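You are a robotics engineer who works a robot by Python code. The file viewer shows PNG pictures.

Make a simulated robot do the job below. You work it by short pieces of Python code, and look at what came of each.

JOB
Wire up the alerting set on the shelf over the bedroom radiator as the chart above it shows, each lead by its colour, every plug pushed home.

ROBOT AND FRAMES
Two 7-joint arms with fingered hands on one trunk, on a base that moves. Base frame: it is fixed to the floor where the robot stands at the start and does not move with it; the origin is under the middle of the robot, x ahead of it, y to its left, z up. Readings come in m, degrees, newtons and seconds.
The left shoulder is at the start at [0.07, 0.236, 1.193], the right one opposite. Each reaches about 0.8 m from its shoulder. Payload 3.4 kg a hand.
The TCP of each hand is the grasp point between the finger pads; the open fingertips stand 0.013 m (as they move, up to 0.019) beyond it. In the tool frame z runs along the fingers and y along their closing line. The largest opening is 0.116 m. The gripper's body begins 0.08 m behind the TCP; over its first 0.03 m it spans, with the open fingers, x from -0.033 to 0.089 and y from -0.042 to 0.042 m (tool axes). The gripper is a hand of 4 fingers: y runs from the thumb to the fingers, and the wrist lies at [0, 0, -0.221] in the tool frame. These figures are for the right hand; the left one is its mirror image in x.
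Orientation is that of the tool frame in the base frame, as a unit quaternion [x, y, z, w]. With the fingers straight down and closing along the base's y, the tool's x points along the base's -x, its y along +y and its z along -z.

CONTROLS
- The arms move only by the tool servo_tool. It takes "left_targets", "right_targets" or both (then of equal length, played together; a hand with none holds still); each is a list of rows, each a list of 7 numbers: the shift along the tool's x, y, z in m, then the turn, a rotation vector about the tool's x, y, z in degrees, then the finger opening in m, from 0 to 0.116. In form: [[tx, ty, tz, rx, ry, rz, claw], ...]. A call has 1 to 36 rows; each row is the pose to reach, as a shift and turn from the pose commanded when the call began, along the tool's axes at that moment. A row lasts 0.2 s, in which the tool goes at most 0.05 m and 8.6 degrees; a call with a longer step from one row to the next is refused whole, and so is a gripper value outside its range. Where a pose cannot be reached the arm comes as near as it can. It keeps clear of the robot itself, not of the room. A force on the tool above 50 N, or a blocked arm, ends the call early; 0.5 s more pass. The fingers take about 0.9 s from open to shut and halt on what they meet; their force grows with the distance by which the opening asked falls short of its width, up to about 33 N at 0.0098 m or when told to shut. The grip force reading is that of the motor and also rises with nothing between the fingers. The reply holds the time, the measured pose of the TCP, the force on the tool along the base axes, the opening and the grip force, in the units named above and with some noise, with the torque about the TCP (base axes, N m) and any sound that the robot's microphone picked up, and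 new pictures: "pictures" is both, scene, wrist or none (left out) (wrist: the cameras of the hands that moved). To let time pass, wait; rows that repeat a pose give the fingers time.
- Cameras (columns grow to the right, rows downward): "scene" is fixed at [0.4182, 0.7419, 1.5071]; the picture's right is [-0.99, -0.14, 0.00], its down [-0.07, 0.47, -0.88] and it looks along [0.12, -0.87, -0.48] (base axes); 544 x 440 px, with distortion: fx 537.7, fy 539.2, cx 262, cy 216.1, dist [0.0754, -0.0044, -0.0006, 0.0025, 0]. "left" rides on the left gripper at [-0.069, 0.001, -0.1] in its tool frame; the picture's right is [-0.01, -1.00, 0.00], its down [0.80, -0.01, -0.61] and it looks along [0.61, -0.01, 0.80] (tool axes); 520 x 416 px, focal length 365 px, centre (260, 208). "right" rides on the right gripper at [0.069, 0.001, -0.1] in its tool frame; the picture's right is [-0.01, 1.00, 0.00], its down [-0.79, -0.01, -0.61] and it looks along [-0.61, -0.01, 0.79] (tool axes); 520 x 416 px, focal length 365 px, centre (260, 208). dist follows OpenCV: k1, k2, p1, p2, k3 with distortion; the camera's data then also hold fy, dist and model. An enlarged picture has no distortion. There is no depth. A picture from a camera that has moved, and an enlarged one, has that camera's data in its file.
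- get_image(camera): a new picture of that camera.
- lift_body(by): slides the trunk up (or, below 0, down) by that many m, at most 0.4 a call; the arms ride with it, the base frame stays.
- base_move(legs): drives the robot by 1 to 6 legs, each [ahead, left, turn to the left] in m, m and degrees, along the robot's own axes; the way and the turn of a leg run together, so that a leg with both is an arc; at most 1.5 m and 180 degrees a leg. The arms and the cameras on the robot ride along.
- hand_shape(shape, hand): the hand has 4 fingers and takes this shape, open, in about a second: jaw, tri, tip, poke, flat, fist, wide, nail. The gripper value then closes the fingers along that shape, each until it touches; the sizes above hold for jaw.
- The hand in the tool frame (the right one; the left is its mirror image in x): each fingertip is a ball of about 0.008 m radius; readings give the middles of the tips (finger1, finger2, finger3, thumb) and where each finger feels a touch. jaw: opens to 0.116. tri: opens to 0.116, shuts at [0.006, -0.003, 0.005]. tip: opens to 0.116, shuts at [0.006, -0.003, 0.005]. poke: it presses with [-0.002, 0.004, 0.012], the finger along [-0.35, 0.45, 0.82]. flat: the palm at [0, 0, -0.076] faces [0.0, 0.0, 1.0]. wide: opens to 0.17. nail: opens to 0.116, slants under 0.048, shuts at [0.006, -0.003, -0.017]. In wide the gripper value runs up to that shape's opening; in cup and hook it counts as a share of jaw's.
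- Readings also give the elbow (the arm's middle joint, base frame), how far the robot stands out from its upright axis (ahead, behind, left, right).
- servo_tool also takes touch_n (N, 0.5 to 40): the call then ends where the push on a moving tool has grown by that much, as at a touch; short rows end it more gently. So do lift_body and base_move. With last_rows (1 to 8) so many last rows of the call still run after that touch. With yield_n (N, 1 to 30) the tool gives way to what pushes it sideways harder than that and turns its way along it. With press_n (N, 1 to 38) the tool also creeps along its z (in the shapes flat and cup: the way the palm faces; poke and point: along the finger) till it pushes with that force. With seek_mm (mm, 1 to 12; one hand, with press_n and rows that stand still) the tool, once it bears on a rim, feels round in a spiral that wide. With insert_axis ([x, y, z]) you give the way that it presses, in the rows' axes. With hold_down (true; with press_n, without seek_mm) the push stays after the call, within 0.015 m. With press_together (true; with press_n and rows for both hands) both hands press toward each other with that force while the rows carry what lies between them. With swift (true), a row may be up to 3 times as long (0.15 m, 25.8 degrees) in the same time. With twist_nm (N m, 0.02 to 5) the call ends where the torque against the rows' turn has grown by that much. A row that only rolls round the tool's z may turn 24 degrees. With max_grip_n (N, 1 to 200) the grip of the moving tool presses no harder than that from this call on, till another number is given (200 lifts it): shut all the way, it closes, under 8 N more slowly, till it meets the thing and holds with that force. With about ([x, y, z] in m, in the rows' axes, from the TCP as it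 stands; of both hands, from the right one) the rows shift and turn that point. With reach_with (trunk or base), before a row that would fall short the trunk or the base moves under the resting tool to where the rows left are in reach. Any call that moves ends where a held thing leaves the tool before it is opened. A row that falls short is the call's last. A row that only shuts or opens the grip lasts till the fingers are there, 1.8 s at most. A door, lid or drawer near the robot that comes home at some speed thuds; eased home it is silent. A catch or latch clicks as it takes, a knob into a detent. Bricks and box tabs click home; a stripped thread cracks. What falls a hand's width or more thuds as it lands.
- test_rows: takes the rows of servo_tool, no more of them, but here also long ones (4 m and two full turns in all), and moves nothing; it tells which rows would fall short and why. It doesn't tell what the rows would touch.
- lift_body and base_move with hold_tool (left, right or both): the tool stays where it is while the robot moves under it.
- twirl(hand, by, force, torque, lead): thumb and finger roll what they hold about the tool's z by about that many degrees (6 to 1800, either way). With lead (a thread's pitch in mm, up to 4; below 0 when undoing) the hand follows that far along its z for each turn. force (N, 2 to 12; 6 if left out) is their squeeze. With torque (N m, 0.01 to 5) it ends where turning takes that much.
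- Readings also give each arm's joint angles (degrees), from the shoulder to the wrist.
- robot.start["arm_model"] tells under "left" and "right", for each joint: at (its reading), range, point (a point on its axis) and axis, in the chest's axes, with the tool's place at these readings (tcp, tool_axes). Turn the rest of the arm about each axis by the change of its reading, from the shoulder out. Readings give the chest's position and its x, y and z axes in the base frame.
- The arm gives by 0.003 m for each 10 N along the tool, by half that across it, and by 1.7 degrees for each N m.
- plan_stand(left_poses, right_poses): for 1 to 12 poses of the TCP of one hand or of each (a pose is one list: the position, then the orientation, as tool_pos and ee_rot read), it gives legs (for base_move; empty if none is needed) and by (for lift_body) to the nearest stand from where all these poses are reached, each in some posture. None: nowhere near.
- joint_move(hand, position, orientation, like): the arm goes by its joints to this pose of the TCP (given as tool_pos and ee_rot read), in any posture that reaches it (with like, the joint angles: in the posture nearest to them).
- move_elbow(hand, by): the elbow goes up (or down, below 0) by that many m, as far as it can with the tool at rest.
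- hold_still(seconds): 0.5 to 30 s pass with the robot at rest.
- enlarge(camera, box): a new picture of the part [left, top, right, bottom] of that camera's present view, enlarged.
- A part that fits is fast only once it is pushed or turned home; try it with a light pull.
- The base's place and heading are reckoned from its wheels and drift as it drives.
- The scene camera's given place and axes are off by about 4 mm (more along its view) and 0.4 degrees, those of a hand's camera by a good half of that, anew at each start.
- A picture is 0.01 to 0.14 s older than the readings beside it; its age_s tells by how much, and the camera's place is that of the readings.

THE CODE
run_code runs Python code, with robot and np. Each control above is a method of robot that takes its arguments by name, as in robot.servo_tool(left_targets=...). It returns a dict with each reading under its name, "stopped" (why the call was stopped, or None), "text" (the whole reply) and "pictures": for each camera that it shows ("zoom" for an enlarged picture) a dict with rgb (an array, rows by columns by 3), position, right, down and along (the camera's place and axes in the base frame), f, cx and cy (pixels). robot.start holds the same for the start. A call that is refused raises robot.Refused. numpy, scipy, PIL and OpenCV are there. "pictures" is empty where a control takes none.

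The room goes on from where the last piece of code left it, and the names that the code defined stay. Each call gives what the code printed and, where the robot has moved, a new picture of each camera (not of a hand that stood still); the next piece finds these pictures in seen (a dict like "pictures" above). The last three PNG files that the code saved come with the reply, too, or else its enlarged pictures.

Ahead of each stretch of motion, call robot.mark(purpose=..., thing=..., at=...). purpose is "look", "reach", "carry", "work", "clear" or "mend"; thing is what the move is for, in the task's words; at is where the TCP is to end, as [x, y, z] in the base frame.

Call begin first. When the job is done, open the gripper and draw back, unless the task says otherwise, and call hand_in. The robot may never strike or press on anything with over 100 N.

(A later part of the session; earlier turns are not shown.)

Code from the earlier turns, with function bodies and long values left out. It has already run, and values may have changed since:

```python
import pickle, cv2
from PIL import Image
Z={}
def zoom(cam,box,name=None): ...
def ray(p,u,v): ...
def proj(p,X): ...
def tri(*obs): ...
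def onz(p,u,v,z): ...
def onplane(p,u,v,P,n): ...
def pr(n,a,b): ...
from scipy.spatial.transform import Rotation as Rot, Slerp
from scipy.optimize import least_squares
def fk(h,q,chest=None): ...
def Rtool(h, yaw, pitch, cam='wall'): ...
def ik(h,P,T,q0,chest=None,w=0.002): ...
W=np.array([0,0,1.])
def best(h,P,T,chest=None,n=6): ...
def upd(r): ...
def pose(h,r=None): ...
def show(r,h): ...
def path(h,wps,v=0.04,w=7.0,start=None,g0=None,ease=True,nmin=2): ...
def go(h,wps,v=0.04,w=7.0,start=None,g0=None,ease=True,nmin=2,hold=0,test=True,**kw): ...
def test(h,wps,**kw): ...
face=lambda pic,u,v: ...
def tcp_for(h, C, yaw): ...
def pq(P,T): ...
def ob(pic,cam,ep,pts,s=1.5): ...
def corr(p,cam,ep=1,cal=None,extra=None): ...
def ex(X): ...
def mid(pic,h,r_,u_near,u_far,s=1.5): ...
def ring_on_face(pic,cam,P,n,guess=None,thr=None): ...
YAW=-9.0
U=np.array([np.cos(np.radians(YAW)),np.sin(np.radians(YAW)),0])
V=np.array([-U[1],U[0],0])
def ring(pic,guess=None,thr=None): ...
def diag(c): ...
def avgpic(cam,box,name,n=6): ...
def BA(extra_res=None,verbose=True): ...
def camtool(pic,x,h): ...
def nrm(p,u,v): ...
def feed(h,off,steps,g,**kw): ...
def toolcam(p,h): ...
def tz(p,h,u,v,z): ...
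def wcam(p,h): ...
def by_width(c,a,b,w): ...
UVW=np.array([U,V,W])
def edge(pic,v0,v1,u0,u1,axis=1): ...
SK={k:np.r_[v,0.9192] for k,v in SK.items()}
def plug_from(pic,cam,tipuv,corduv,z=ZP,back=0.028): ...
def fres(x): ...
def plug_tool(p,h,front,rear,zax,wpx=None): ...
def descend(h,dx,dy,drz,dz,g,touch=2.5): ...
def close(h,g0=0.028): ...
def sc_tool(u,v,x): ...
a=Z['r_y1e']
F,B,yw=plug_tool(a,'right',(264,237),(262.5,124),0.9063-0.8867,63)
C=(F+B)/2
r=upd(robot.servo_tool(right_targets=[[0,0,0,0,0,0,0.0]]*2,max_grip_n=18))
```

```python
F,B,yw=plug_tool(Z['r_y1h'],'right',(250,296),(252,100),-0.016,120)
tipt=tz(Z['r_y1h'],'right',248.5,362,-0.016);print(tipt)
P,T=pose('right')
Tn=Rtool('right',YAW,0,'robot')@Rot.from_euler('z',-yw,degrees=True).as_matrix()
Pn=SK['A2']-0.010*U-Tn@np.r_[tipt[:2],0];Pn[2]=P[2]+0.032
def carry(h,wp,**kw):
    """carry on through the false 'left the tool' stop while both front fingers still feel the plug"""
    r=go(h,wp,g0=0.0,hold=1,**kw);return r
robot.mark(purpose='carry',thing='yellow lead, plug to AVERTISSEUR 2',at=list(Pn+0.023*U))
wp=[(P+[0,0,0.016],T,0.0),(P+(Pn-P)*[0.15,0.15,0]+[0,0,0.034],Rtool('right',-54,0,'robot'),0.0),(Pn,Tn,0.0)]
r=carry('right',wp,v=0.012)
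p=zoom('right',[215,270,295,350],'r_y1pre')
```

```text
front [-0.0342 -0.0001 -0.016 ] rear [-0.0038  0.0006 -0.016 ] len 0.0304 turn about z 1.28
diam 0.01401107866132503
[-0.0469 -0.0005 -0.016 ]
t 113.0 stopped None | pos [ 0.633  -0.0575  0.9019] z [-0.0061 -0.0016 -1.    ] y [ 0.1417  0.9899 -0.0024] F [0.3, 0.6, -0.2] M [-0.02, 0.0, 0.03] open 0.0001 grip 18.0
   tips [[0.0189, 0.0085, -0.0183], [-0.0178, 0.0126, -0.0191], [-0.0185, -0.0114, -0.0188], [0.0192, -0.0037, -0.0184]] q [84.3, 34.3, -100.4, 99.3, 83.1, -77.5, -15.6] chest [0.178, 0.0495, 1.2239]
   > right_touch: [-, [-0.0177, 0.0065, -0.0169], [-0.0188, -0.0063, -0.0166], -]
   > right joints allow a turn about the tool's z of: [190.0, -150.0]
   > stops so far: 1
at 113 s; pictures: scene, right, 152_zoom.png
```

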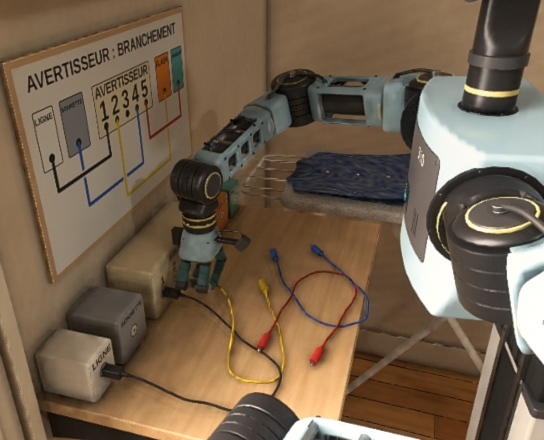

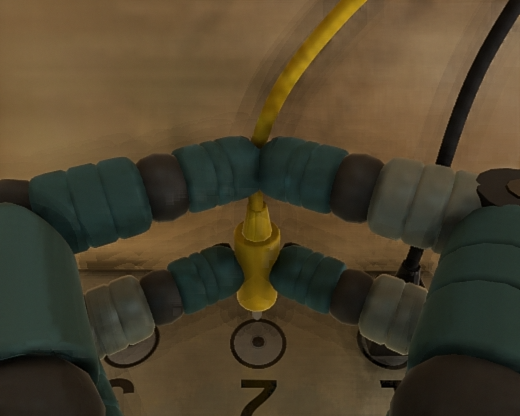

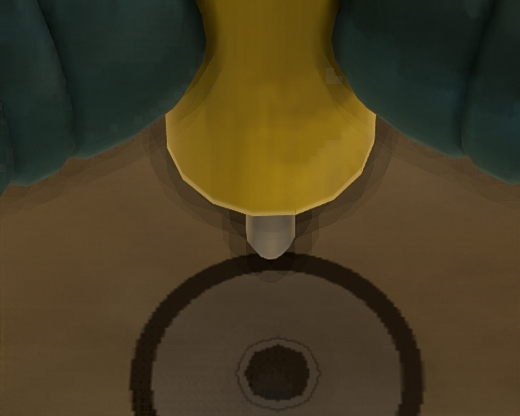

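```python
R_y1pre=r
p=zoom('right',[200,200,320,340],'r_y1i')
p=zoom('right',[218,305,298,375],'r_y1ring')
im=np.hstack([Z['r_y1h']['rgb'][:,140:380],Z['r_y1i']['rgb'][:,140:380]])
Image.fromarray(cv2.resize(np.clip(im*1.6,0,255).astype(np.uint8),None,fx=2,fy=2,interpolation=cv2.INTER_CUBIC)).save('cmp.png')
Image.fromarray(cv2.resize(np.clip(Z['r_y1ring']['rgb']*2.0,0,255).astype(np.uint8),None,fx=1.5,fy=1.5,interpolation=cv2.INTER_CUBIC)).save('ring.png')
```

```text
at 113 s; pictures: cmp.png, ring.png
```

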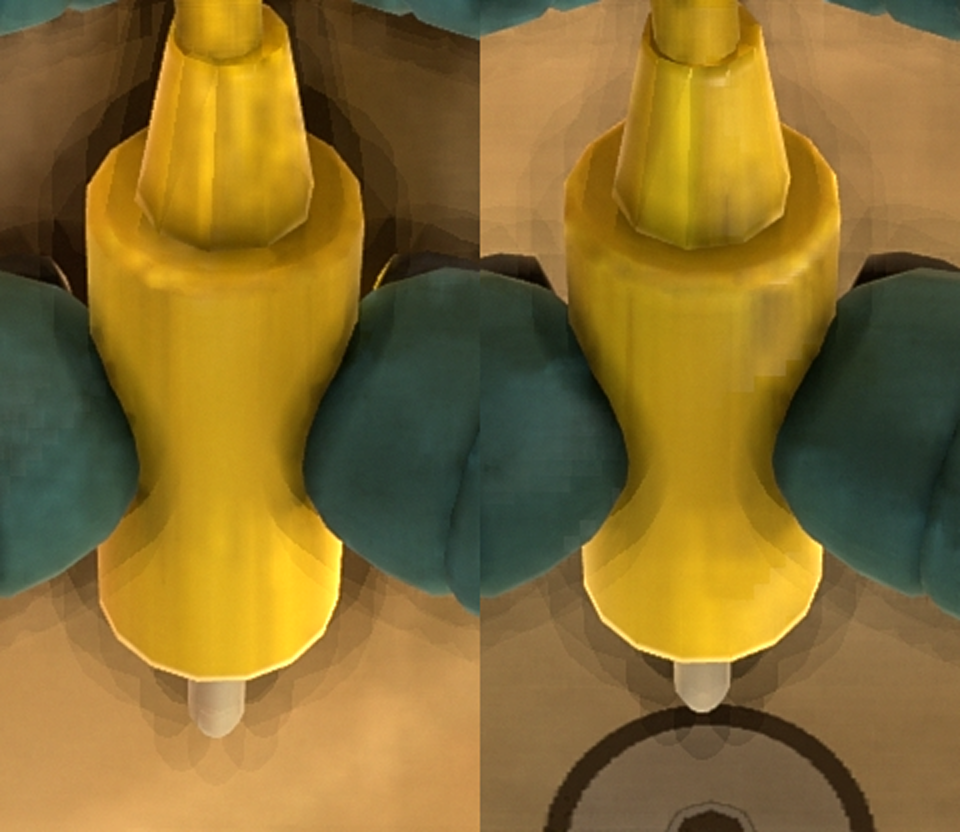

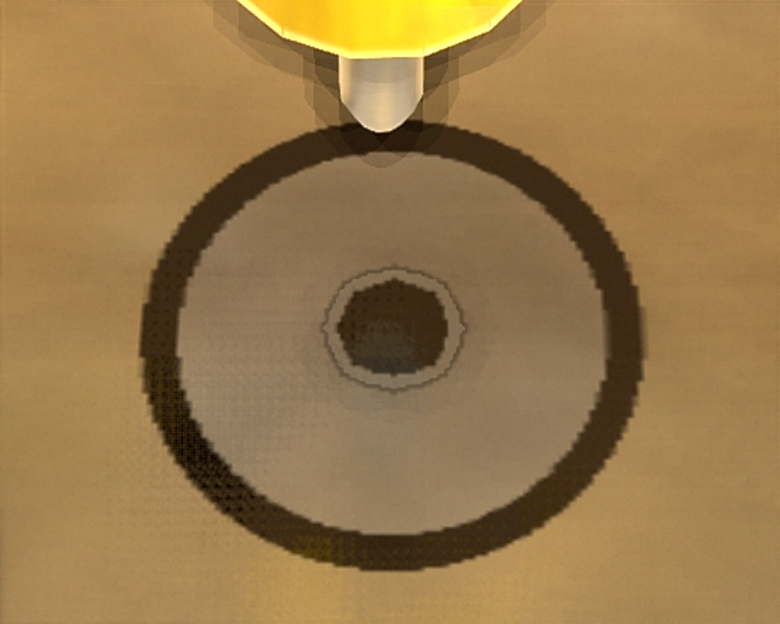

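```python
def ringfit(pic,cam,P,guess,rad,n=U,show_=False):
    """outer edge of the printed ring by radial search, laid on the plane through P; returns centre and diameter"""
    c=corr(pic,cam);v=np.cross(W,n);C=onplane(c,*guess,P,n);g=cv2.GaussianBlur(pic['rgb'].astype(np.float32).mean(2),(0,0),1.2)
    from scipy.ndimage import map_coordinates
    for it in range(3):
        pts=[]
        for a in np.linspace(0,2*np.pi,90,endpoint=False):
            rr=np.linspace(rad-0.0012,rad+0.0014,53);X=C+np.outer(rr,np.cos(a)*v+np.sin(a)*W)
            uv=np.array([proj(c,x) for x in X])
            if uv.min()<1 or uv[:,0].max()>g.shape[1]-2 or uv[:,1].max()>g.shape[0]-2: continue
            pr=map_coordinates(g,[uv[:,1],uv[:,0]],order=1);d=np.diff(pr);i=d.argmax()
            if d[i]<=0 or i<3 or i>len(d)-4: continue
            w_=np.maximum(d[i-3:i+4],0);r_=((rr[i-3:i+4]+rr[i-2:i+5])/2*w_).sum()/w_.sum();pts.append([r_*np.cos(a),r_*np.sin(a)])
        pts=np.array(pts)*1000
        s=least_squares(lambda x:np.hypot(pts[:,0]-x[0],pts[:,1]-x[1])-x[2],[0,0,rad*1000],loss='cauchy',f_scale=0.1)
        C=C+(s.x[0]*v+s.x[1]*W)/1000;rad=s.x[2]/1000
    return C,2*rad,int((np.abs(s.fun)<0.2).sum())
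c5=ringfit(Z['r3a'],'right',SK['A5'],(181,211),0.0106);c4=ringfit(Z['r3a'],'right',SK['A5'],(400,192.5),0.0106)
print(c5,c4,np.linalg.norm(c5[0]-c4[0]))
print(ringfit(Z['r_y1ring'],'right',SK['A2'],(262,219),0.0106))
for n,g_ in(('l_ligne',(251,200)),('l_ligne2',(263,199)),('l_A_pre2',(263,263))): print(n,ringfit(Z[n],'left',SK['LIGNE'],g_,0.0106))
print('B',ringfit(Z['l_B_pre'],'left',SK['A1'],(272,222),0.0106))
for n in('r_y1h','r_y1i'):
    p=Z[n];v0=283 if n=='r_y1h' else 279
    print(n,edge(p,v0,v0+10,183,197),edge(p,v0,v0+10,303,317),edge(p,100,112,176,190),edge(p,100,112,314,328),edge(p,320,345,240,258,0),edge(p,345,375,246,253,0))
print(Z['r_y1g']['position'],Z['r_y1h']['position'],Z['r_y1i']['position'])
```

```text
(array([ 0.6648, -0.2088,  0.9189]), np.float64(0.02121097831801288), 90) (array([ 0.6724, -0.161 ,  0.9189]), np.float64(0.021338151723684844), 88) 0.04836216731015129
(array([ 0.6868, -0.0679,  0.9216]), np.float64(0.020981450692681588), 88)
l_ligne (array([0.7259, 0.1783, 0.9191]), np.float64(0.021356021250433833), 90)
l_ligne2 (array([0.7258, 0.178 , 0.917 ]), np.float64(0.021476609529482264), 90)
l_A_pre2 (array([0.7258, 0.1781, 0.9191]), np.float64(0.02145110653919925), 70)
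B (array([ 0.6946, -0.0193,  0.9188]), np.float64(0.021160919180477238), 71)
r_y1h 188.62073109648637 309.5719340718408 182.49315939606095 321.0191789110335 339.1685402930166 368.21412567891593
r_y1i 191.33543511930083 310.49867109081663 181.72180240067217 319.3195012653254 330.18834868089255 355.55875401231776
[ 0.5738 -0.0146  0.9712] [ 0.5732 -0.0133  0.9707] [ 0.5647 -0.0474  1.0031]
at 113 s; pictures: none, as the robot has not moved
```

```python
RING=0.0211
def socket_in(pic,cam,P,guess):
    C,d,n=ringfit(pic,cam,P,guess,0.0106);o=corr(pic,cam)['position'];S=o+(C-o)*RING/d
    print('socket',S,'ring on plane',round(d*1000,2),'inliers',n);return S
from scipy.ndimage import map_coordinates
def outline_fit(pic,cam,X0,dirn,dia,length=0.030,draw=None,fitdia=False,usefront=(20,160),thr=None,key=None):
    pass
def front_centre(pic,cam,ul,ur,vfront,dia,axis):
    """centre of the plug's front face from its width (ul..ur) and the picture row of its top edge"""
    c=corr(pic,cam);um=(ul+ur)/2;dep=dia*c['f']/(ur-ul)
    o,d=ray(c,um,vfront);d=d/(d@c['along'])
    up=W-axis*(W@axis);up/=np.linalg.norm(up)
    # the top of the rim is dia/2 above the centre
    X=o+d*(dep+dia/2*(up@c['along']));return X-up*dia/2
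S=socket_in(Z['r_y1ring'],'right',SK['A2'],(262,219))
u0=Rot.from_euler('z',-63.3+0,degrees=True).apply([1,0,0])
for dia in(0.014,):
    F0=front_centre(Z['r_y1h'],'right',188.6,309.6,339.2,dia,u0);print('on shelf',F0,'tip',onz(corr(Z['r_y1h'],'right'),248.5,368.2,F0[2]+0.0008), np.linalg.norm(onz(corr(Z['r_y1h'],'right'),248.5,368.2,F0[2]+0.0008)-F0))
    F1=front_centre(Z['r_y1i'],'right',191.3,310.5,330.2,dia,U);print('now',F1,'front - socket (u,v,w)',UVW@(F1-S)*1000)
    c=corr(Z['r_y1i'],'right');tp=onplane(c,251,355.6,F1+0.0125*U,U);print('tip top',UVW@(tp-S)*1000)
    c=corr(Z['r_y1h'],'right');tp0=onplane(c,248.5,368.2,F0+0.0125*u0,u0);print('tip top on shelf - axis',(tp0-F0)[2]*1000)
print('yaw',plug_tool(Z['r_y1i'],'right',(250.9,286),(250.5,100),-0.015))
```

```text
socket [ 0.6875 -0.068   0.9211] ring on plane 20.98 inliers 88
on shelf [ 0.6168 -0.1062  0.8868] tip [ 0.6229 -0.119   0.8876] 0.014222929578070156
now [ 0.6659 -0.065   0.9166] front - socket (u,v,w) [-21.7827  -0.438   -4.485 ]
tip top [-9.2827 -0.4899 -3.2061]
tip top on shelf - axis 1.9866303417515052
front [-0.0336 -0.     -0.015 ] rear [-0.0046  0.0004 -0.015 ] len 0.029 turn about z 0.8
yaw (array([-0.0336, -0.    , -0.015 ]), array([-0.0046,  0.0004, -0.015 ]), np.float64(0.7969104591271585))
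at 113 s; pictures: none, as the robot has not moved
```

```python
p=zoom('scene',[150,240,230,310],'s_y1pre')
c=corr(p,'scene');print(proj(c,SK['A2']),proj(c,SK['A2']-0.009*U),proj(c,SK['A1']))
```

```text
[178.6839 229.576 ] [206.4773 234.6528] [106.6908 323.0297]
at 113 s; pictures: 156_zoom.png
```

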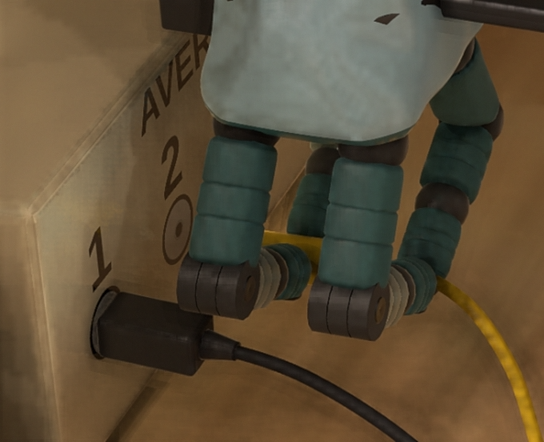

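```python
def height_from_top(pic,sock,cen,pts,rad,lat):
    """plug axis height over the socket's centre, from points on the body's upper outline in the scene camera"""
    c=corr(pic,'scene');S=onplane(c,*cen,SK[sock],U);out=[]
    for u,v in pts:
        o,d=ray(c,u,v);n=np.cross(d,U);n/=np.linalg.norm(n)
        if n[2]<0:n=-n
        # tangent plane: n.(X-o) = -rad for X on the axis
        e=(-rad-n@(S+lat*V-o))/n[2]
        X=onplane(c,u,v,S+lat*V+rad*n,V);out.append((round((X-S)@U*1000,1),round(e*1000,2)))
    return S,out
p=Z['s_y1pre']
def yedge(pic,u,v0,v1,col):
    g=pic['rgb'][v0:v1,u-2:u+3].astype(float).mean(1)
    s={'y':g[:,0]+g[:,1]-2*g[:,2],'b':2*g[:,2]-g[:,0]-g[:,1],'r':2*g[:,0]-g[:,1]-g[:,2]}[col];d=np.diff(s);i=int(d.argmax());lo,hi=max(0,i-2),min(len(d),i+3)
    return v0+0.5+(np.maximum(d[lo:hi],0)*np.arange(lo,hi)).sum()/np.maximum(d[lo:hi],0).sum()
pts=[(u,yedge(p,u,220,246,'y')) for u in(270,280,295,305,317)];print(pts)
C,d,n=ringfit(p,'scene',SK['A2'],(178.5,229),0.0106);print(C,d,n,proj(corr(p,'scene'),C))
print(height_from_top(p,'A2',(178.7,229),pts,0.007,-0.00045))
Image.fromarray(cv2.resize(np.clip(p['rgb'][170:310,140:360]*1.8,0,255).astype(np.uint8),None,fx=4,fy=4,interpolation=cv2.INTER_CUBIC)).save('cmp.png')
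```

```text
[(270, np.float64(230.12437810945275)), (280, np.float64(231.66205533596838)), (295, np.float64(234.43170731707318)), (305, np.float64(235.75882352941176)), (317, np.float64(237.42834890965733))]
[ 0.6871 -0.0658  0.92  ] 0.021445998161656 67 [177.3016 228.9166]
(array([ 0.687 , -0.0666,  0.9194]), [(np.float64(-27.5), np.float64(-3.53)), (np.float64(-30.7), np.float64(-3.43)), (np.float64(-35.5), np.float64(-3.45)), (np.float64(-38.7), np.float64(-3.27)), (np.float64(-42.6), np.float64(-3.08))])
at 113 s; pictures: cmp.png
```

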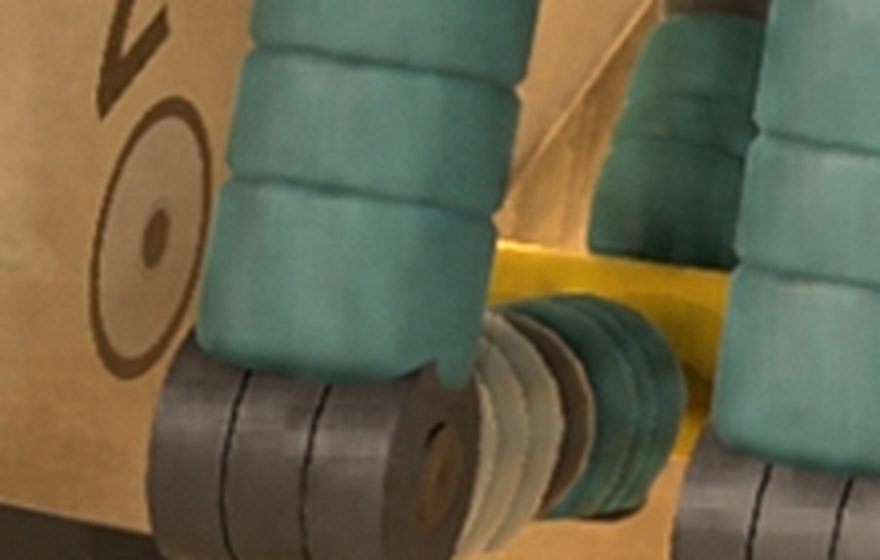

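```python
def feed2(h,off,pitch,yaw,steps,piv=(-0.019,0,-0.016),n0=2,**kw):
    P,T=pose(h);pv=np.array(piv);rows=[];s=0
    for i,d in enumerate(steps):
        s+=d;f=min(1,(i+1)/n0)
        Rw=Rot.from_rotvec(np.radians(f*(-pitch*V+yaw*W))).as_matrix();Rt=T.T@Rw@T
        t=T.T@(np.array(off)*f+s*U)+pv-Rt@pv
        rows.append([*map(float,t),*map(float,np.degrees(Rot.from_matrix(Rt).as_rotvec())),0.0])
    r=upd(robot.servo_tool(**{h+'_targets':rows},**kw));show(r,h)
    P2,_=pose(h,r);print('   moved u,v,w mm',np.round(UVW@(P2-P)*1000,1),'F uvw',np.round(UVW@np.array(r.get(h+'_mean force',r[h+'_contact_force'])),1))
    return r
robot.mark(purpose='work',thing='yellow plug into AVERTISSEUR 2',at=list(pose('right')[0]+0.022*U+0.0035*W))
r=feed2('right',0.00045*V+0.0036*W,2.0,0,[0.002,0.002,0.002]+[0.0015]*10,touch_n=3.5)
p=zoom('right',[215,270,295,350],'r_y1in')
```

```text
t 115.6 stopped stopped in row 11 (right hand): the force on the tool changed by as much as was asked; the commanded pose now lies on the row's line, as far along as the tool got | pos [ 0.6469 -0.0609  0.9048] z [ 0.0298 -0.0041 -0.9995] y [0.1397 0.9902 0.0001] F [1.9, -0.3, 0.9] M [-0.01, -0.02, -0.01] open 0.0001 grip 18.0
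   tips [[0.0189, 0.0085, -0.0183], [-0.0178, 0.0126, -0.0191], [-0.0185, -0.0114, -0.0188], [0.0192, -0.0037, -0.0184]] q [84.5, 33.9, -100.1, 97.9, 81.6, -77.0, -16.3] chest [0.1784, 0.0494, 1.2239]
   > right_touch: [-, [-0.018, 0.0069, -0.017], [-0.0188, -0.0059, -0.0172], -]
   > right joints allow a turn about the tool's z of: [190.0, -150.0]
   > stops so far: 1
   > stopped in row 11 (right hand): the force on the tool changed by as much as was asked; the commanded pose now lies on the row's line, as far along as the tool got
   moved u,v,w mm [14.3 -1.2  2.9] F uvw [1.9 0.  0.9]
at 116 s; pictures: scene, right, 158_zoom.png
```

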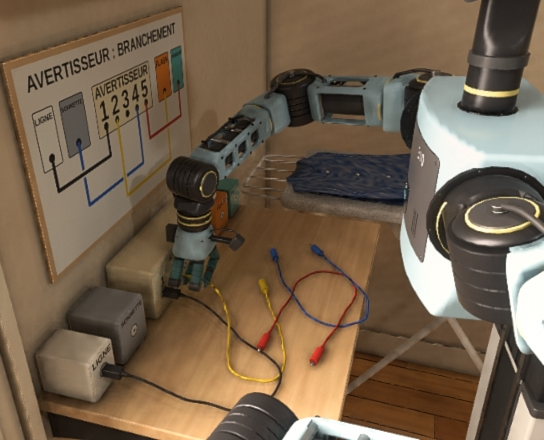

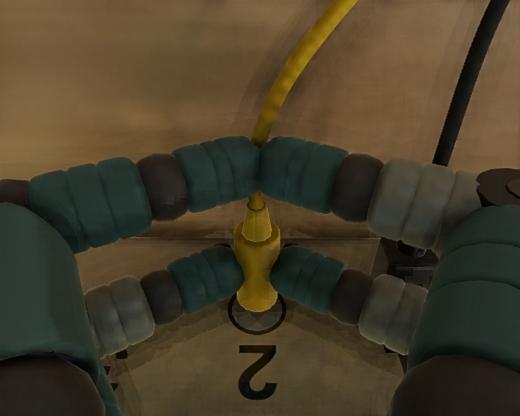

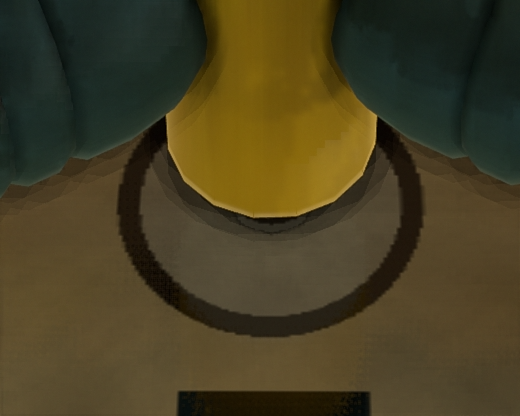

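```python
r=feed2('right',np.zeros(3),0,0,[0.002,0.002,0.002,0.0015,0.0015]+[0.001]*4,touch_n=16)
p=zoom('right',[215,270,295,350],'r_y1in2')
```

```text
t 117.8 stopped None | pos [ 0.6556 -0.0613  0.9052] z [ 0.0298 -0.0041 -0.9995] y [0.1397 0.9902 0.0001] F [-9.0, 0.6, -0.9] M [-0.01, -0.19, -0.04] open 0.0001 grip 17.5
   tips [[0.0189, 0.0085, -0.0183], [-0.0178, 0.0126, -0.0191], [-0.0185, -0.0114, -0.0188], [0.0192, -0.0037, -0.0184]] q [84.2, 32.9, -99.7, 95.0, 82.1, -77.1, -18.4] chest [0.177, 0.049, 1.2232]
   > right_touch: [-, [-0.0182, 0.0073, -0.0172], [-0.0187, -0.0063, -0.0164], -]
   > right joints allow a turn about the tool's z of: [190.0, -150.0]
   > heard: snap
   > stops so far: 1
   moved u,v,w mm [8.7 1.  0.4] F uvw [-9.  -0.8 -0.9]
at 118 s; pictures: scene, right, 161_zoom.png
```

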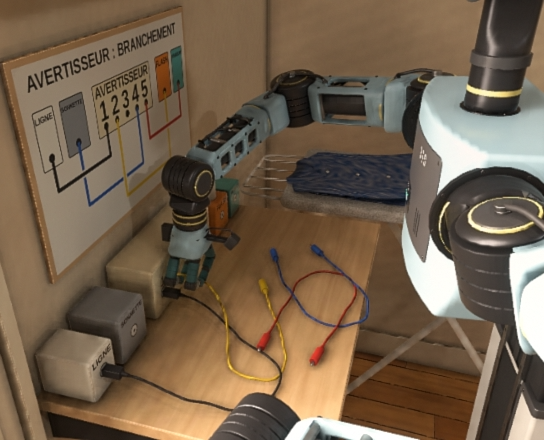

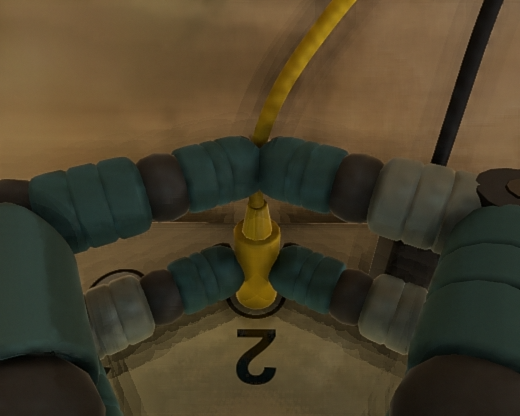

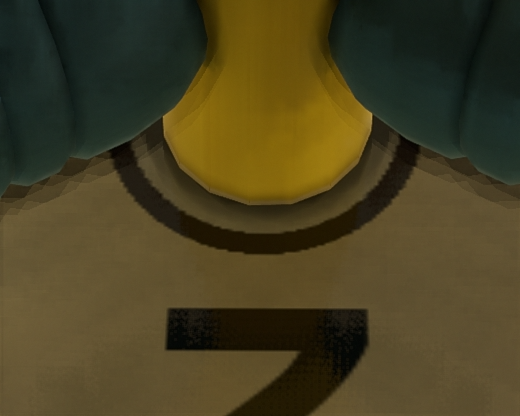

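```python
r=feed2('right',np.zeros(3),0,0,[-0.003,-0.0025,0,0])
R_y1home=r
p=zoom('right',[215,270,295,350],'r_y1in3')
p=zoom('scene',[200,225,390,400],'s_all3')
```

```text
t 118.7 stopped None | pos [ 0.6542 -0.0615  0.9057] z [ 0.0298 -0.0041 -0.9995] y [0.1417 0.9899 0.0001] F [3.4, -1.6, -0.4] M [0.05, 0.07, -0.02] open 0.0001 grip 18.0
   tips [[0.0189, 0.0085, -0.0183], [-0.0178, 0.0126, -0.0191], [-0.0185, -0.0114, -0.0188], [0.0192, -0.0037, -0.0184]] q [84.3, 33.4, -99.6, 96.1, 81.9, -77.2, -17.6] chest [0.1798, 0.0484, 1.2228]
   > right_mean force: [2.22, -0.81, -0.24]
   > right_touch: [-, [-0.0185, 0.0064, -0.0167], [-0.0185, -0.0059, -0.0175], -]
   > right joints allow a turn about the tool's z of: [190.0, -150.0]
   > stops so far: 1
   moved u,v,w mm [-1.4 -0.4  0.5] F uvw [ 2.3 -0.5 -0.2]
at 119 s; pictures: scene, 164_zoom.png, 165_zoom.png
```

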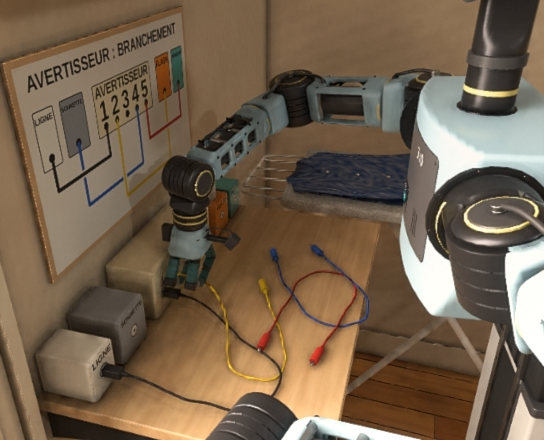

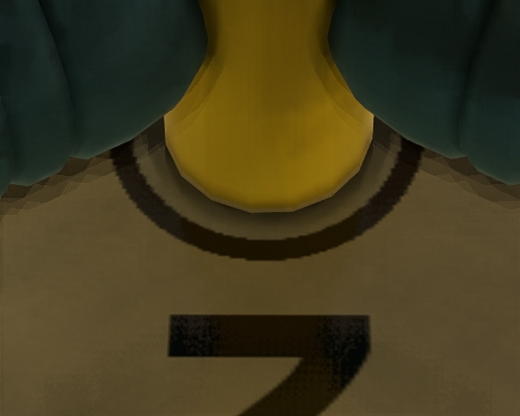

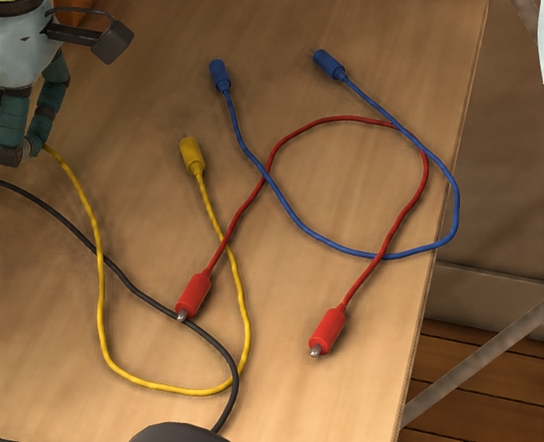

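```python
c=corr(Z['s_all3'],'scene')
C2=np.array([0.5256,-0.105,0.8867]);Pg,Tg=tcp_for('right',C2,-71.6)
for n,uv in(('red',[(208,270),(222,245),(228,232),(243,205),(262,182),(272,155),(290,135)]),('blue',[(228,97),(236,130),(246,153),(265,173),(283,200)]),('yel',[(200,177),(210,210),(224,243)])):
    X=np.array([onz(c,u,v,0.882) for u,v in uv]);print(n,np.round(((X-Pg)@Tg)[:,:2]*1000).tolist())
```

```text
red [[108.0, 12.0], [84.0, -2.0], [71.0, -10.0], [44.0, -27.0], [19.0, -47.0], [-12.0, -62.0], [-35.0, -82.0]]
blue [[-96.0, -46.0], [-50.0, -42.0], [-18.0, -43.0], [9.0, -51.0], [43.0, -57.0]]
yel [[5.0, -2.0], [45.0, -2.0], [83.0, -4.0]]
at 119 s; pictures: none, as the robot has not moved
```

```python
def release(h,g=0.021):
    P,T=pose(h);d=T.T@(0.0009*U)
    r=upd(robot.servo_tool(**{h+'_targets':[[*map(float,d),0,0,0,x] for x in(0.012,g,g)]}));show(r,h);return r
P,T=pose('right')
robot.mark(purpose='clear',thing='yellow plug in AVERTISSEUR 2',at=list(P+[0,0,0.025]))
r=release('right')
P,T=pose('right')
robot.mark(purpose='reach',thing='yellow lead, plug for FLASH',at=[*map(float,Pg[:2]),0.871])
wp=[(P+[0,0,0.024]-0.008*U,T,0.021),(np.array([0.575,-0.075,0.932]),Rtool('right',-40,0,'robot'),0.023),(np.r_[Pg[:2],0.915],Tg,0.023),(np.r_[Pg[:2],0.895],Tg,0.023)]
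r=go('right',wp,v=0.02,g0=0.021,hold=1)
p=zoom('right',[190,150,330,310],'r_y2a')
```

```text
t 120.3 stopped None | pos [ 0.6541 -0.0618  0.9053] z [ 0.0298 -0.0041 -0.9995] y [0.1397 0.9902 0.0001] F [0.1, 0.0, -0.4] M [0.01, -0.01, -0.01] open 0.0202 grip 0.1
   tips [[0.0194, 0.0187, -0.0165], [-0.0196, 0.0172, -0.0174], [-0.0198, -0.018, -0.0163], [0.0188, -0.0181, -0.0178]] q [84.2, 33.3, -99.6, 95.7, 81.9, -77.2, -17.9] chest [0.1778, 0.0499, 1.2246]
   > right_mean force: [-0.03, -0.07, 0.12]
   > right joints allow a turn about the tool's z of: [190.0, -150.0]
   > stops so far: 1
t 123.6 stopped None | pos [ 0.5191 -0.0867  0.8934] z [ 0.0049 -0.0035 -1.    ] y [0.9498 0.3129 0.0035] F [0.0, 0.8, 0.3] M [-0.03, -0.01, 0.0] open 0.0219 grip 0.0
   tips [[0.0193, 0.0194, -0.0174], [-0.0192, 0.019, -0.017], [-0.0185, -0.0186, -0.017], [0.0189, -0.0195, -0.0169]] q [79.8, 48.9, -101.8, 127.4, 72.1, -79.0, 62.7] chest [0.1775, 0.05, 1.2237]
   > right joints allow a turn about the tool's z of: [110.0, -240.0]
   > stops so far: 1
at 124 s; pictures: scene, right, 169_zoom.png
```

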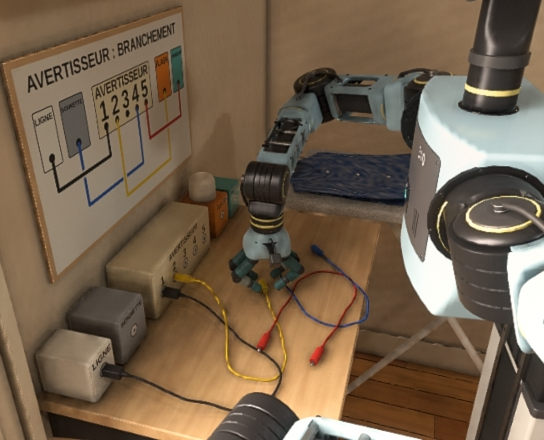

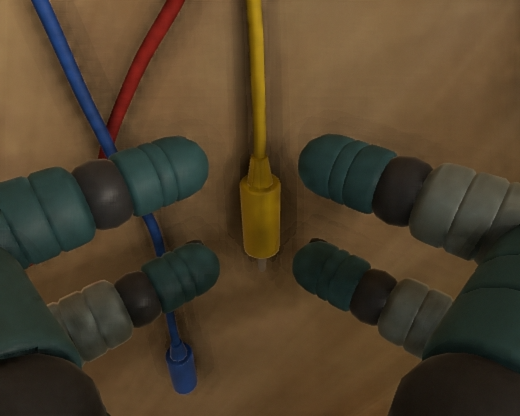

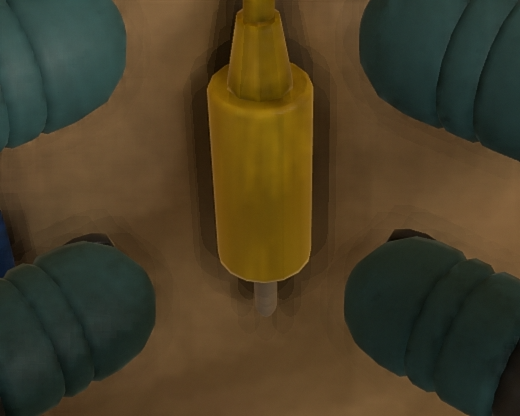

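```python
def pick(pic,front,rear,rad=0.007,wpx=None,back=0.0160,g=0.023,ztab=0.8797,firm=18):
    P,T=pose('right')
    F,B,yw=plug_tool(pic,'right',front,rear,P[2]-ztab-rad,wpx)
    d=(B-F)/np.linalg.norm(B-F);C=F+d*back
    Rz=Rot.from_euler('z',yw,degrees=True).as_matrix();t=C-Rz@np.array([-0.019,0,0])
    print('shift',t[:2],'turn',yw)
    r=descend('right',t[0],t[1],yw,P[2]-(ztab-0.009),g)
    if r['stopped'] is None or r['right_tool_pos'][2]>ztab-0.0060: print('NOT on the shelf as expected');return r
    zoom('right',[200,200,320,340],'pk0')
    r=upd(robot.servo_tool(right_targets=[[0,0,0,0,0,0,0.0]],max_grip_n=5,press_n=3));show(r,'right')
    r=upd(robot.servo_tool(right_targets=[[0,0,0,0,0,0,0.0]]*2,max_grip_n=firm));show(r,'right')
    zoom('right',[200,200,320,340],'pk1')
    return r
r=pick(Z['r_y2a'],(264.5,252),(260.5,88),wpx=93)
R_y2g=r;Z['r_y2g']=Z['pk1']
```

```text
front [-0.0307  0.0018  0.0067] rear [-0.0012  0.0014  0.0067] len 0.0295 turn about z -0.6
diam 0.013968552604658237
shift [0.0043 0.0014] turn -0.6002081134631431
t 126.4 stopped stopped in row 11 (right hand): the force on the tool changed by as much as was asked; the commanded pose now lies on the row's line, as far along as the tool got | pos [ 0.5194 -0.0821  0.8719] z [ 0.006  -0.0019 -1.    ] y [0.9457 0.325  0.0051] F [0.8, -0.2, 1.0] M [0.02, 0.02, 0.02] open 0.0227 grip 0.1
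   tips [[0.0193, 0.0194, -0.0174], [-0.0199, 0.0197, -0.018], [-0.0185, -0.0186, -0.017], [0.0189, -0.0195, -0.0169]] q [77.2, 47.0, -103.2, 124.9, 69.1, -77.1, 62.5] chest [0.1775, 0.0502, 1.2237]
   > right_touch: [[0.0228, 0.017, -0.0072], -, -, [0.0219, -0.0172, -0.0083]]
   > right joints allow a turn about the tool's z of: [110.0, -240.0]
   > stops so far: 1
   > stopped in row 11 (right hand): the force on the tool changed by as much as was asked; the commanded pose now lies on the row's line, as far along as the tool got
t 127.9 stopped None | pos [ 0.5197 -0.0816  0.8714] z [ 0.0033 -0.0023 -1.    ] y [0.9466 0.3223 0.0023] F [0.8, -0.5, 2.3] M [0.0, 0.01, 0.02] open 0.0012 grip 4.8
   tips [[0.0187, 0.0085, -0.0172], [-0.0195, 0.0134, -0.0178], [-0.0195, -0.012, -0.0173], [0.0191, -0.0065, -0.0172]] q [77.1, 46.9, -103.2, 124.7, 69.1, -76.9, 62.5] chest [0.1774, 0.0501, 1.2237]
   > right_touch: [-, [-0.018, 0.0082, -0.0162], [-0.0183, -0.006, -0.0161], -]
   > right joints allow a turn about the tool's z of: [110.0, -240.0]
   > stops so far: 1
t 128.6 stopped None | pos [ 0.5196 -0.0827  0.8709] z [ 0.0053 -0.0063 -1.    ] y [0.9471 0.3208 0.003 ] F [0.3, 0.7, 3.2] M [-0.02, -0.02, 0.02] open 0.0 grip 18.2
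   tips [[0.0192, 0.0076, -0.0179], [-0.0195, 0.0123, -0.0186], [-0.019, -0.0113, -0.0178], [0.0191, -0.0058, -0.0174]] q [77.1, 46.8, -103.3, 124.7, 69.0, -77.1, 62.6] chest [0.1774, 0.0502, 1.2237]
   > right_mean force: [0.27, -0.03, 2.49]
   > right_touch: [-, [-0.0192, 0.0075, -0.0176], [-0.019, -0.0064, -0.0174], -]
   > right joints allow a turn about the tool's z of: [110.0, -240.0]
   > stops so far: 1
at 129 s; pictures: scene, right, 172_zoom.png, 175_zoom.png
```

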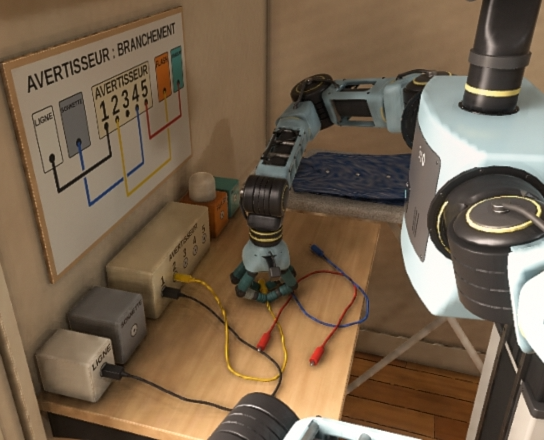

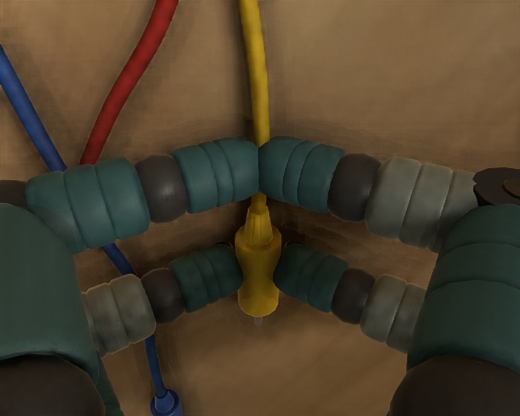

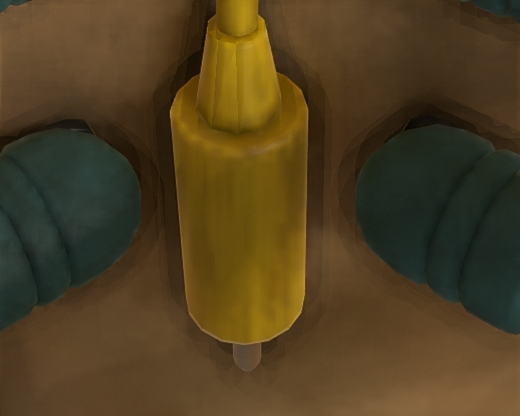

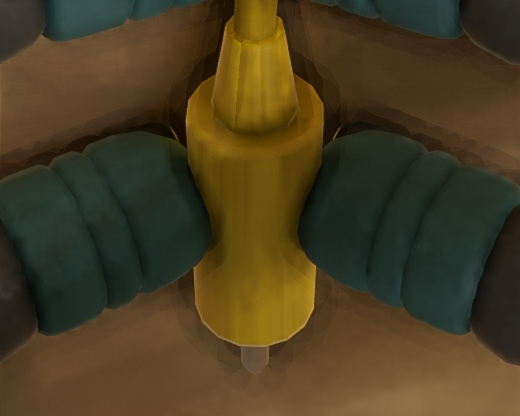

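```python
HOME0=np.array([0.6545,-0.0614,0.9056])
def pre_pose(sock,back=0.022,dz=0.0,yw=0.0,pitch=2.0):
    Tn=Rtool('right',YAW,pitch,'robot')@Rot.from_euler('z',-yw,degrees=True).as_matrix()
    return HOME0+SK[sock]-SK['A2']-back*U+dz*W,Tn
F,B,yw=plug_tool(Z['pk1'],'right',(255,302),(255.5,108),-0.016,120)
P,T=pose('right')
Pn,Tn=pre_pose('FLASH',0.023,yw=yw);print(Pn)
robot.mark(purpose='carry',thing='yellow lead, plug to FLASH',at=list(Pn+0.023*U))
wp=[(P+[0,0,0.018],T,0.0),(np.array([0.560,-0.13,0.907]),Rtool('right',-62,0,'robot'),0.0),(np.array([0.583,-0.23,0.907]),Rtool('right',-40,1,'robot'),0.0),(Pn-0.006*U,Tn,0.0),(Pn,Tn,0.0)]
t=test('right',wp,v=0.022,g0=0)
if 'every row is in reach' in t['text']:
    r=carry('right',wp,v=0.022)
    p=zoom('right',[200,200,320,340],'pre_plug')
    p=zoom('right',[218,305,298,375],'pre_ring')
    p=zoom('scene',[190,180,270,250],'pre_scene')
```

```text
front [-0.0353  0.0004 -0.016 ] rear [-0.0048  0.0009 -0.016 ] len 0.0304 turn about z 0.84
diam 0.014084638034865992
[ 0.5927 -0.3078  0.9056]
15 rows: every row is in reach
right fingertips at the last pose, as now bent (base frame): [[0.576, -0.297, 0.921], [0.614, -0.298, 0.922], [0.611, -0.32, 0.922], [0.574, -0.309, 0.921]]
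t 132.7 stopped None | pos [ 0.5944 -0.3078  0.902 ] z [ 0.0359 -0.0024 -0.9994] y [0.1356 0.9908 0.0024] F [0.3, 0.0, -0.1] M [0.01, -0.02, 0.01] open 0.0 grip 18.0
   tips [[0.0192, 0.0076, -0.0179], [-0.0195, 0.0123, -0.0186], [-0.019, -0.0113, -0.0178], [0.0191, -0.0058, -0.0174]] q [81.4, 78.0, -98.5, 111.4, 80.6, -73.4, -47.1] chest [0.1772, 0.0476, 1.224]
   > right_touch: [-, [-0.0179, 0.0069, -0.0163], [-0.0185, -0.0068, -0.0166], -]
   > right joints allow a turn about the tool's z of: [220.0, -120.0]
   > stops so far: 1
at 133 s; pictures: scene, right, 179_zoom.png, 180_zoom.png, 181_zoom.png
```

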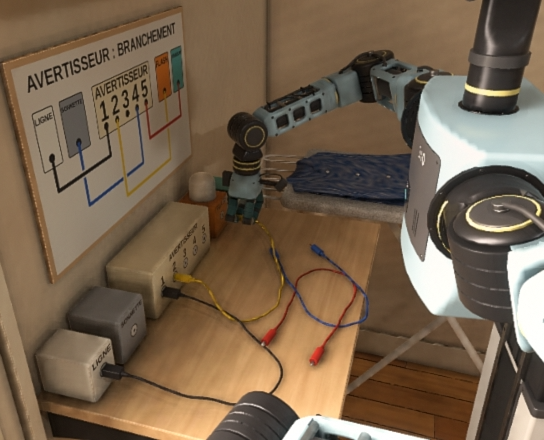

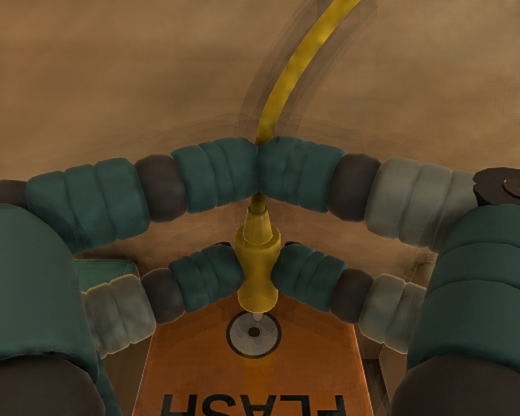

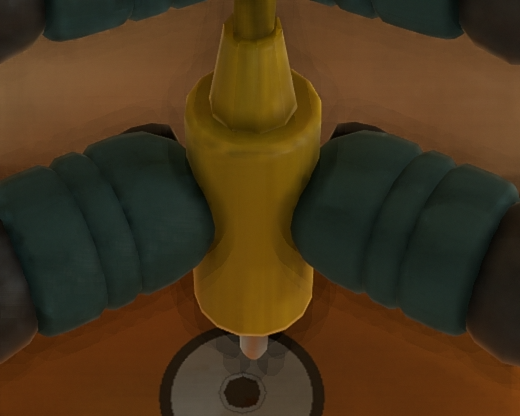

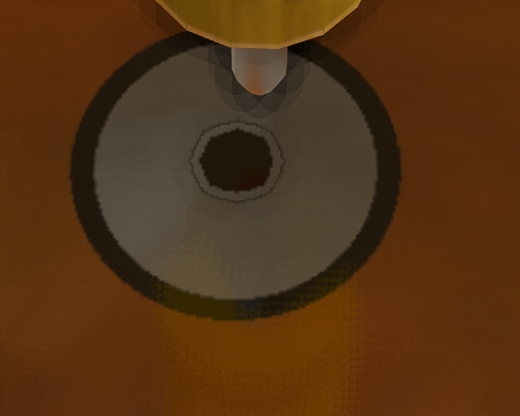

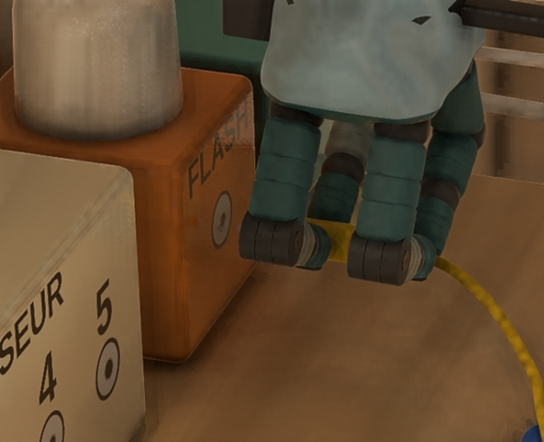

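```python
def cscore(g,col):
    g=g.astype(float);return {'y':g[...,0]+g[...,1]-2*g[...,2],'b':2*g[...,2]-g[...,0]-g[...,1],'r':2*g[...,0]-g[...,1]-g[...,2]}[col]
def measure(sock,ringc,vrow,ul,ur,vtop,tip,dia=0.01385,pin=0.0125,tiptop=0.0020,pp='pre_plug',pr='pre_ring'):
    p=Z[pp];S=socket_in(Z[pr],'right',SK[sock],ringc)
    l=edge(p,vrow-5,vrow+5,ul-7,ul+7);r_=edge(p,vrow-5,vrow+5,ur-7,ur+7);um=int((l+r_)/2);vt=edge(p,vtop-7,vtop+7,um-8,um+8,0)
    F=front_centre(p,'right',l,r_,vt,dia,U);f=UVW@(F-S)*1000
    tp=onplane(corr(p,'right'),*tip,F+pin*U,U);t=UVW@(tp-S)*1000-[0,0,tiptop*1000]
    print('edges',round(l,1),round(r_,1),round(vt,1),'| front',f.round(2),'| tip',t.round(2),'| pitch',round(np.degrees((t[2]-f[2])/(pin*1000)),1));return S,F,f,t
S,F,f,t=measure('FLASH',(236,162),282,194,312,334,(253.5,360))
B=onz(corr(Z['pre_plug'],'right'),253.5,106,F[2]);print('plug yaw',np.degrees(np.arctan2(*(F-B)[[1,0]])))
p=Z['pre_scene']
pts=[(u,yedge(p,u,208,232,'y')) for u in(313,322,335,345,352)];print(pts)
C,d,n=ringfit(p,'scene',SK['FLASH'],(222,219),0.0106);print(C,d,n,proj(corr(p,'scene'),C))
print(height_from_top(p,'FLASH',proj(corr(p,'scene'),C)+[1.2,0.1],pts,0.007,f[1]/1000))
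Image.fromarray(cv2.resize(np.clip(p['rgb'][160:300,190:410]*1.8,0,255).astype(np.uint8),None,fx=4,fy=4,interpolation=cv2.INTER_CUBIC)).save('cmp.png')
```

```text
socket [ 0.6469 -0.3177  0.921 ] ring on plane 21.24 inliers 78
edges 193.6 312.4 335.0 | front [-20.96   1.36  -1.09] | tip [-8.46  1.46 -1.29] | pitch -0.9
plug yaw -8.751208542417155
[(313, np.float64(218.46736596736596)), (322, np.float64(219.71372549019608)), (335, np.float64(221.5)), (345, np.float64(222.67618270799346)), (352, np.float64(223.5954356846473))]
[ 0.648  -0.3159  0.9195] 0.022193318566812226 31 [221.5047 218.8068]
(array([ 0.6478, -0.3171,  0.9189]), [(np.float64(-33.8), np.float64(-1.66)), (np.float64(-37.2), np.float64(-1.63)), (np.float64(-42.1), np.float64(-1.58)), (np.float64(-45.9), np.float64(-1.46)), (np.float64(-48.5), np.float64(-1.42))])
at 133 s; pictures: cmp.png
```

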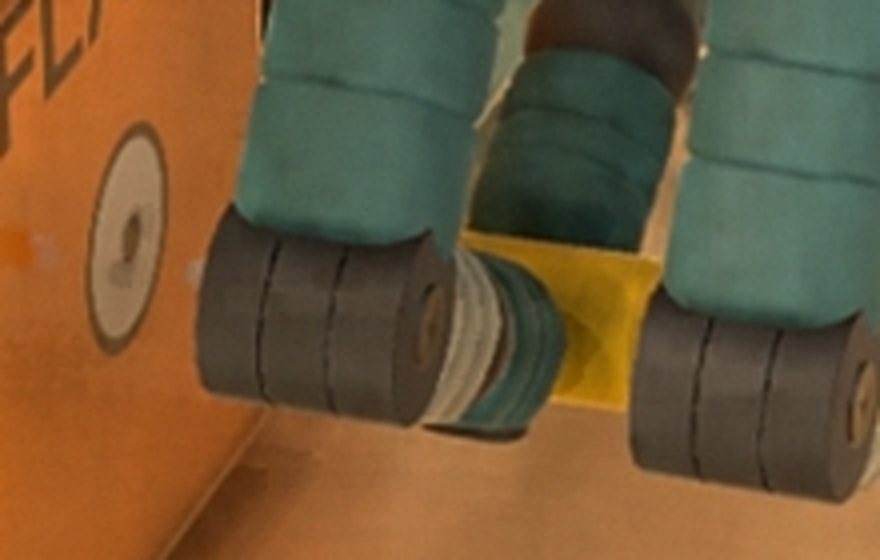

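```python
robot.mark(purpose='work',thing='yellow plug into FLASH',at=list(pose('right')[0]+0.021*U))
r=feed2('right',-0.00145*V+0.0013*W,0.8,0,[0.002,0.002,0.002]+[0.0015]*9,touch_n=3.5)
p=zoom('right',[215,270,295,350],'in1')
```

```text
t 135.1 stopped stopped in row 9 (right hand): the force on the tool changed by as much as was asked; the commanded pose now lies on the row's line, as far along as the tool got | pos [ 0.6062 -0.3103  0.9031] z [ 0.044  -0.0011 -0.999 ] y [0.1396 0.9902 0.0051] F [-0.4, 0.2, -0.9] M [-0.01, 0.0, -0.02] open 0.0 grip 18.6
   tips [[0.0192, 0.0076, -0.0179], [-0.0195, 0.0123, -0.0186], [-0.019, -0.0113, -0.0178], [0.0191, -0.0058, -0.0174]] q [84.3, 76.6, -101.4, 109.0, 81.5, -72.5, -48.1] chest [0.1769, 0.0485, 1.2263]
   > right_touch: [-, [-0.0189, 0.0065, -0.0169], [-0.0189, -0.0056, -0.0173], -]
   > right joints allow a turn about the tool's z of: [220.0, -120.0]
   > stops so far: 1
   > stopped in row 9 (right hand): the force on the tool changed by as much as was asked; the commanded pose now lies on the row's line, as far along as the tool got
   moved u,v,w mm [12.  -0.6  1.1] F uvw [-0.4  0.1 -0.9]
at 135 s; pictures: scene, right, 184_zoom.png
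```

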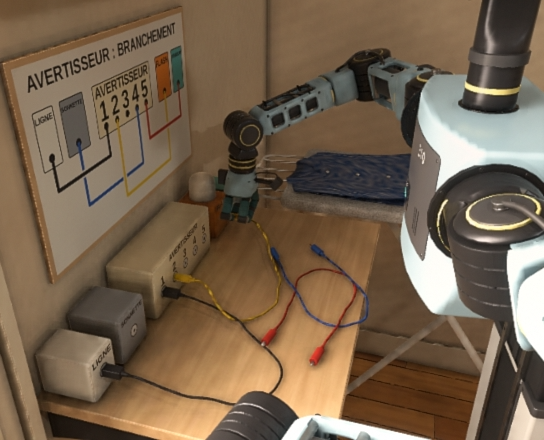

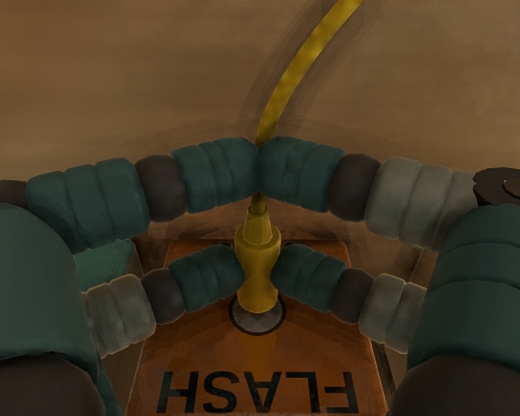

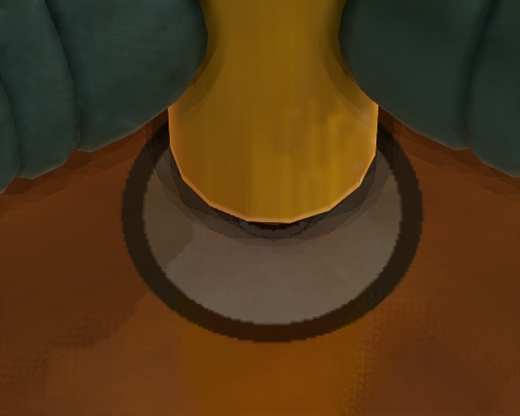

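```python
def home(extra=0.0):
    r=feed2('right',np.zeros(3),0,0,[0.002,0.002,0.002,0.0015,0.0015]+[0.001]*3+[0.001+extra,0],touch_n=16)
    zoom('right',[215,270,295,350],'in2')
    if 'snap' not in r['text']: print('NO SNAP');return r
    Fu=-np.array(r.get('right_mean force',r['right_contact_force']))@U
    b=(max(Fu,0)+2.3)/2100
    r=feed2('right',np.zeros(3),0,0,[-b*0.55,-b*0.45,0,0])
    zoom('right',[215,270,295,350],'in3');return r
r=home()
p=zoom('scene',[200,215,390,400],'s_all4')
```

```text
t 137.3 stopped None | pos [ 0.615  -0.311   0.9043] z [ 0.044 -0.001 -0.999] y [0.1376 0.9905 0.005 ] F [-8.0, 0.6, -0.1] M [0.0, -0.14, -0.01] open 0.0 grip 18.6
   tips [[0.0192, 0.0076, -0.0179], [-0.0195, 0.0123, -0.0186], [-0.019, -0.0113, -0.0178], [0.0191, -0.0058, -0.0174]] q [84.0, 74.8, -100.9, 106.2, 82.1, -72.4, -49.1] chest [0.1751, 0.0492, 1.226]
   > right_touch: [-, [-0.0188, 0.0074, -0.0168], [-0.0188, -0.0059, -0.017], -]
   > right joints allow a turn about the tool's z of: [220.0, -120.0]
   > heard: snap
   > stops so far: 1
   moved u,v,w mm [8.8 0.7 1.2] F uvw [-8.  -0.7 -0.1]
t 138.3 stopped None | pos [ 0.6146 -0.3105  0.904 ] z [ 0.044  -0.0011 -0.999 ] y [0.1396 0.9902 0.0051] F [1.0, -1.8, 0.7] M [0.02, 0.0, -0.08] open 0.0 grip 17.5
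   tips [[0.0192, 0.0076, -0.0179], [-0.0195, 0.0123, -0.0186], [-0.019, -0.0113, -0.0178], [0.0191, -0.0058, -0.0174]] q [83.9, 75.2, -100.8, 107.0, 81.9, -72.4, -48.7] chest [0.1781, 0.0477, 1.2268]
   > right_mean force: [0.08, -1.23, 0.89]
   > right_touch: [-, [-0.0182, 0.0069, -0.0169], [-0.0187, -0.0059, -0.0172], -]
   > right joints allow a turn about the tool's z of: [220.0, -120.0]
   > stops so far: 1
   moved u,v,w mm [-0.5  0.4 -0.3] F uvw [ 0.3 -1.2  0.9]
at 138 s; pictures: scene, right, 187_zoom.png, 189_zoom.png, 190_zoom.png
```

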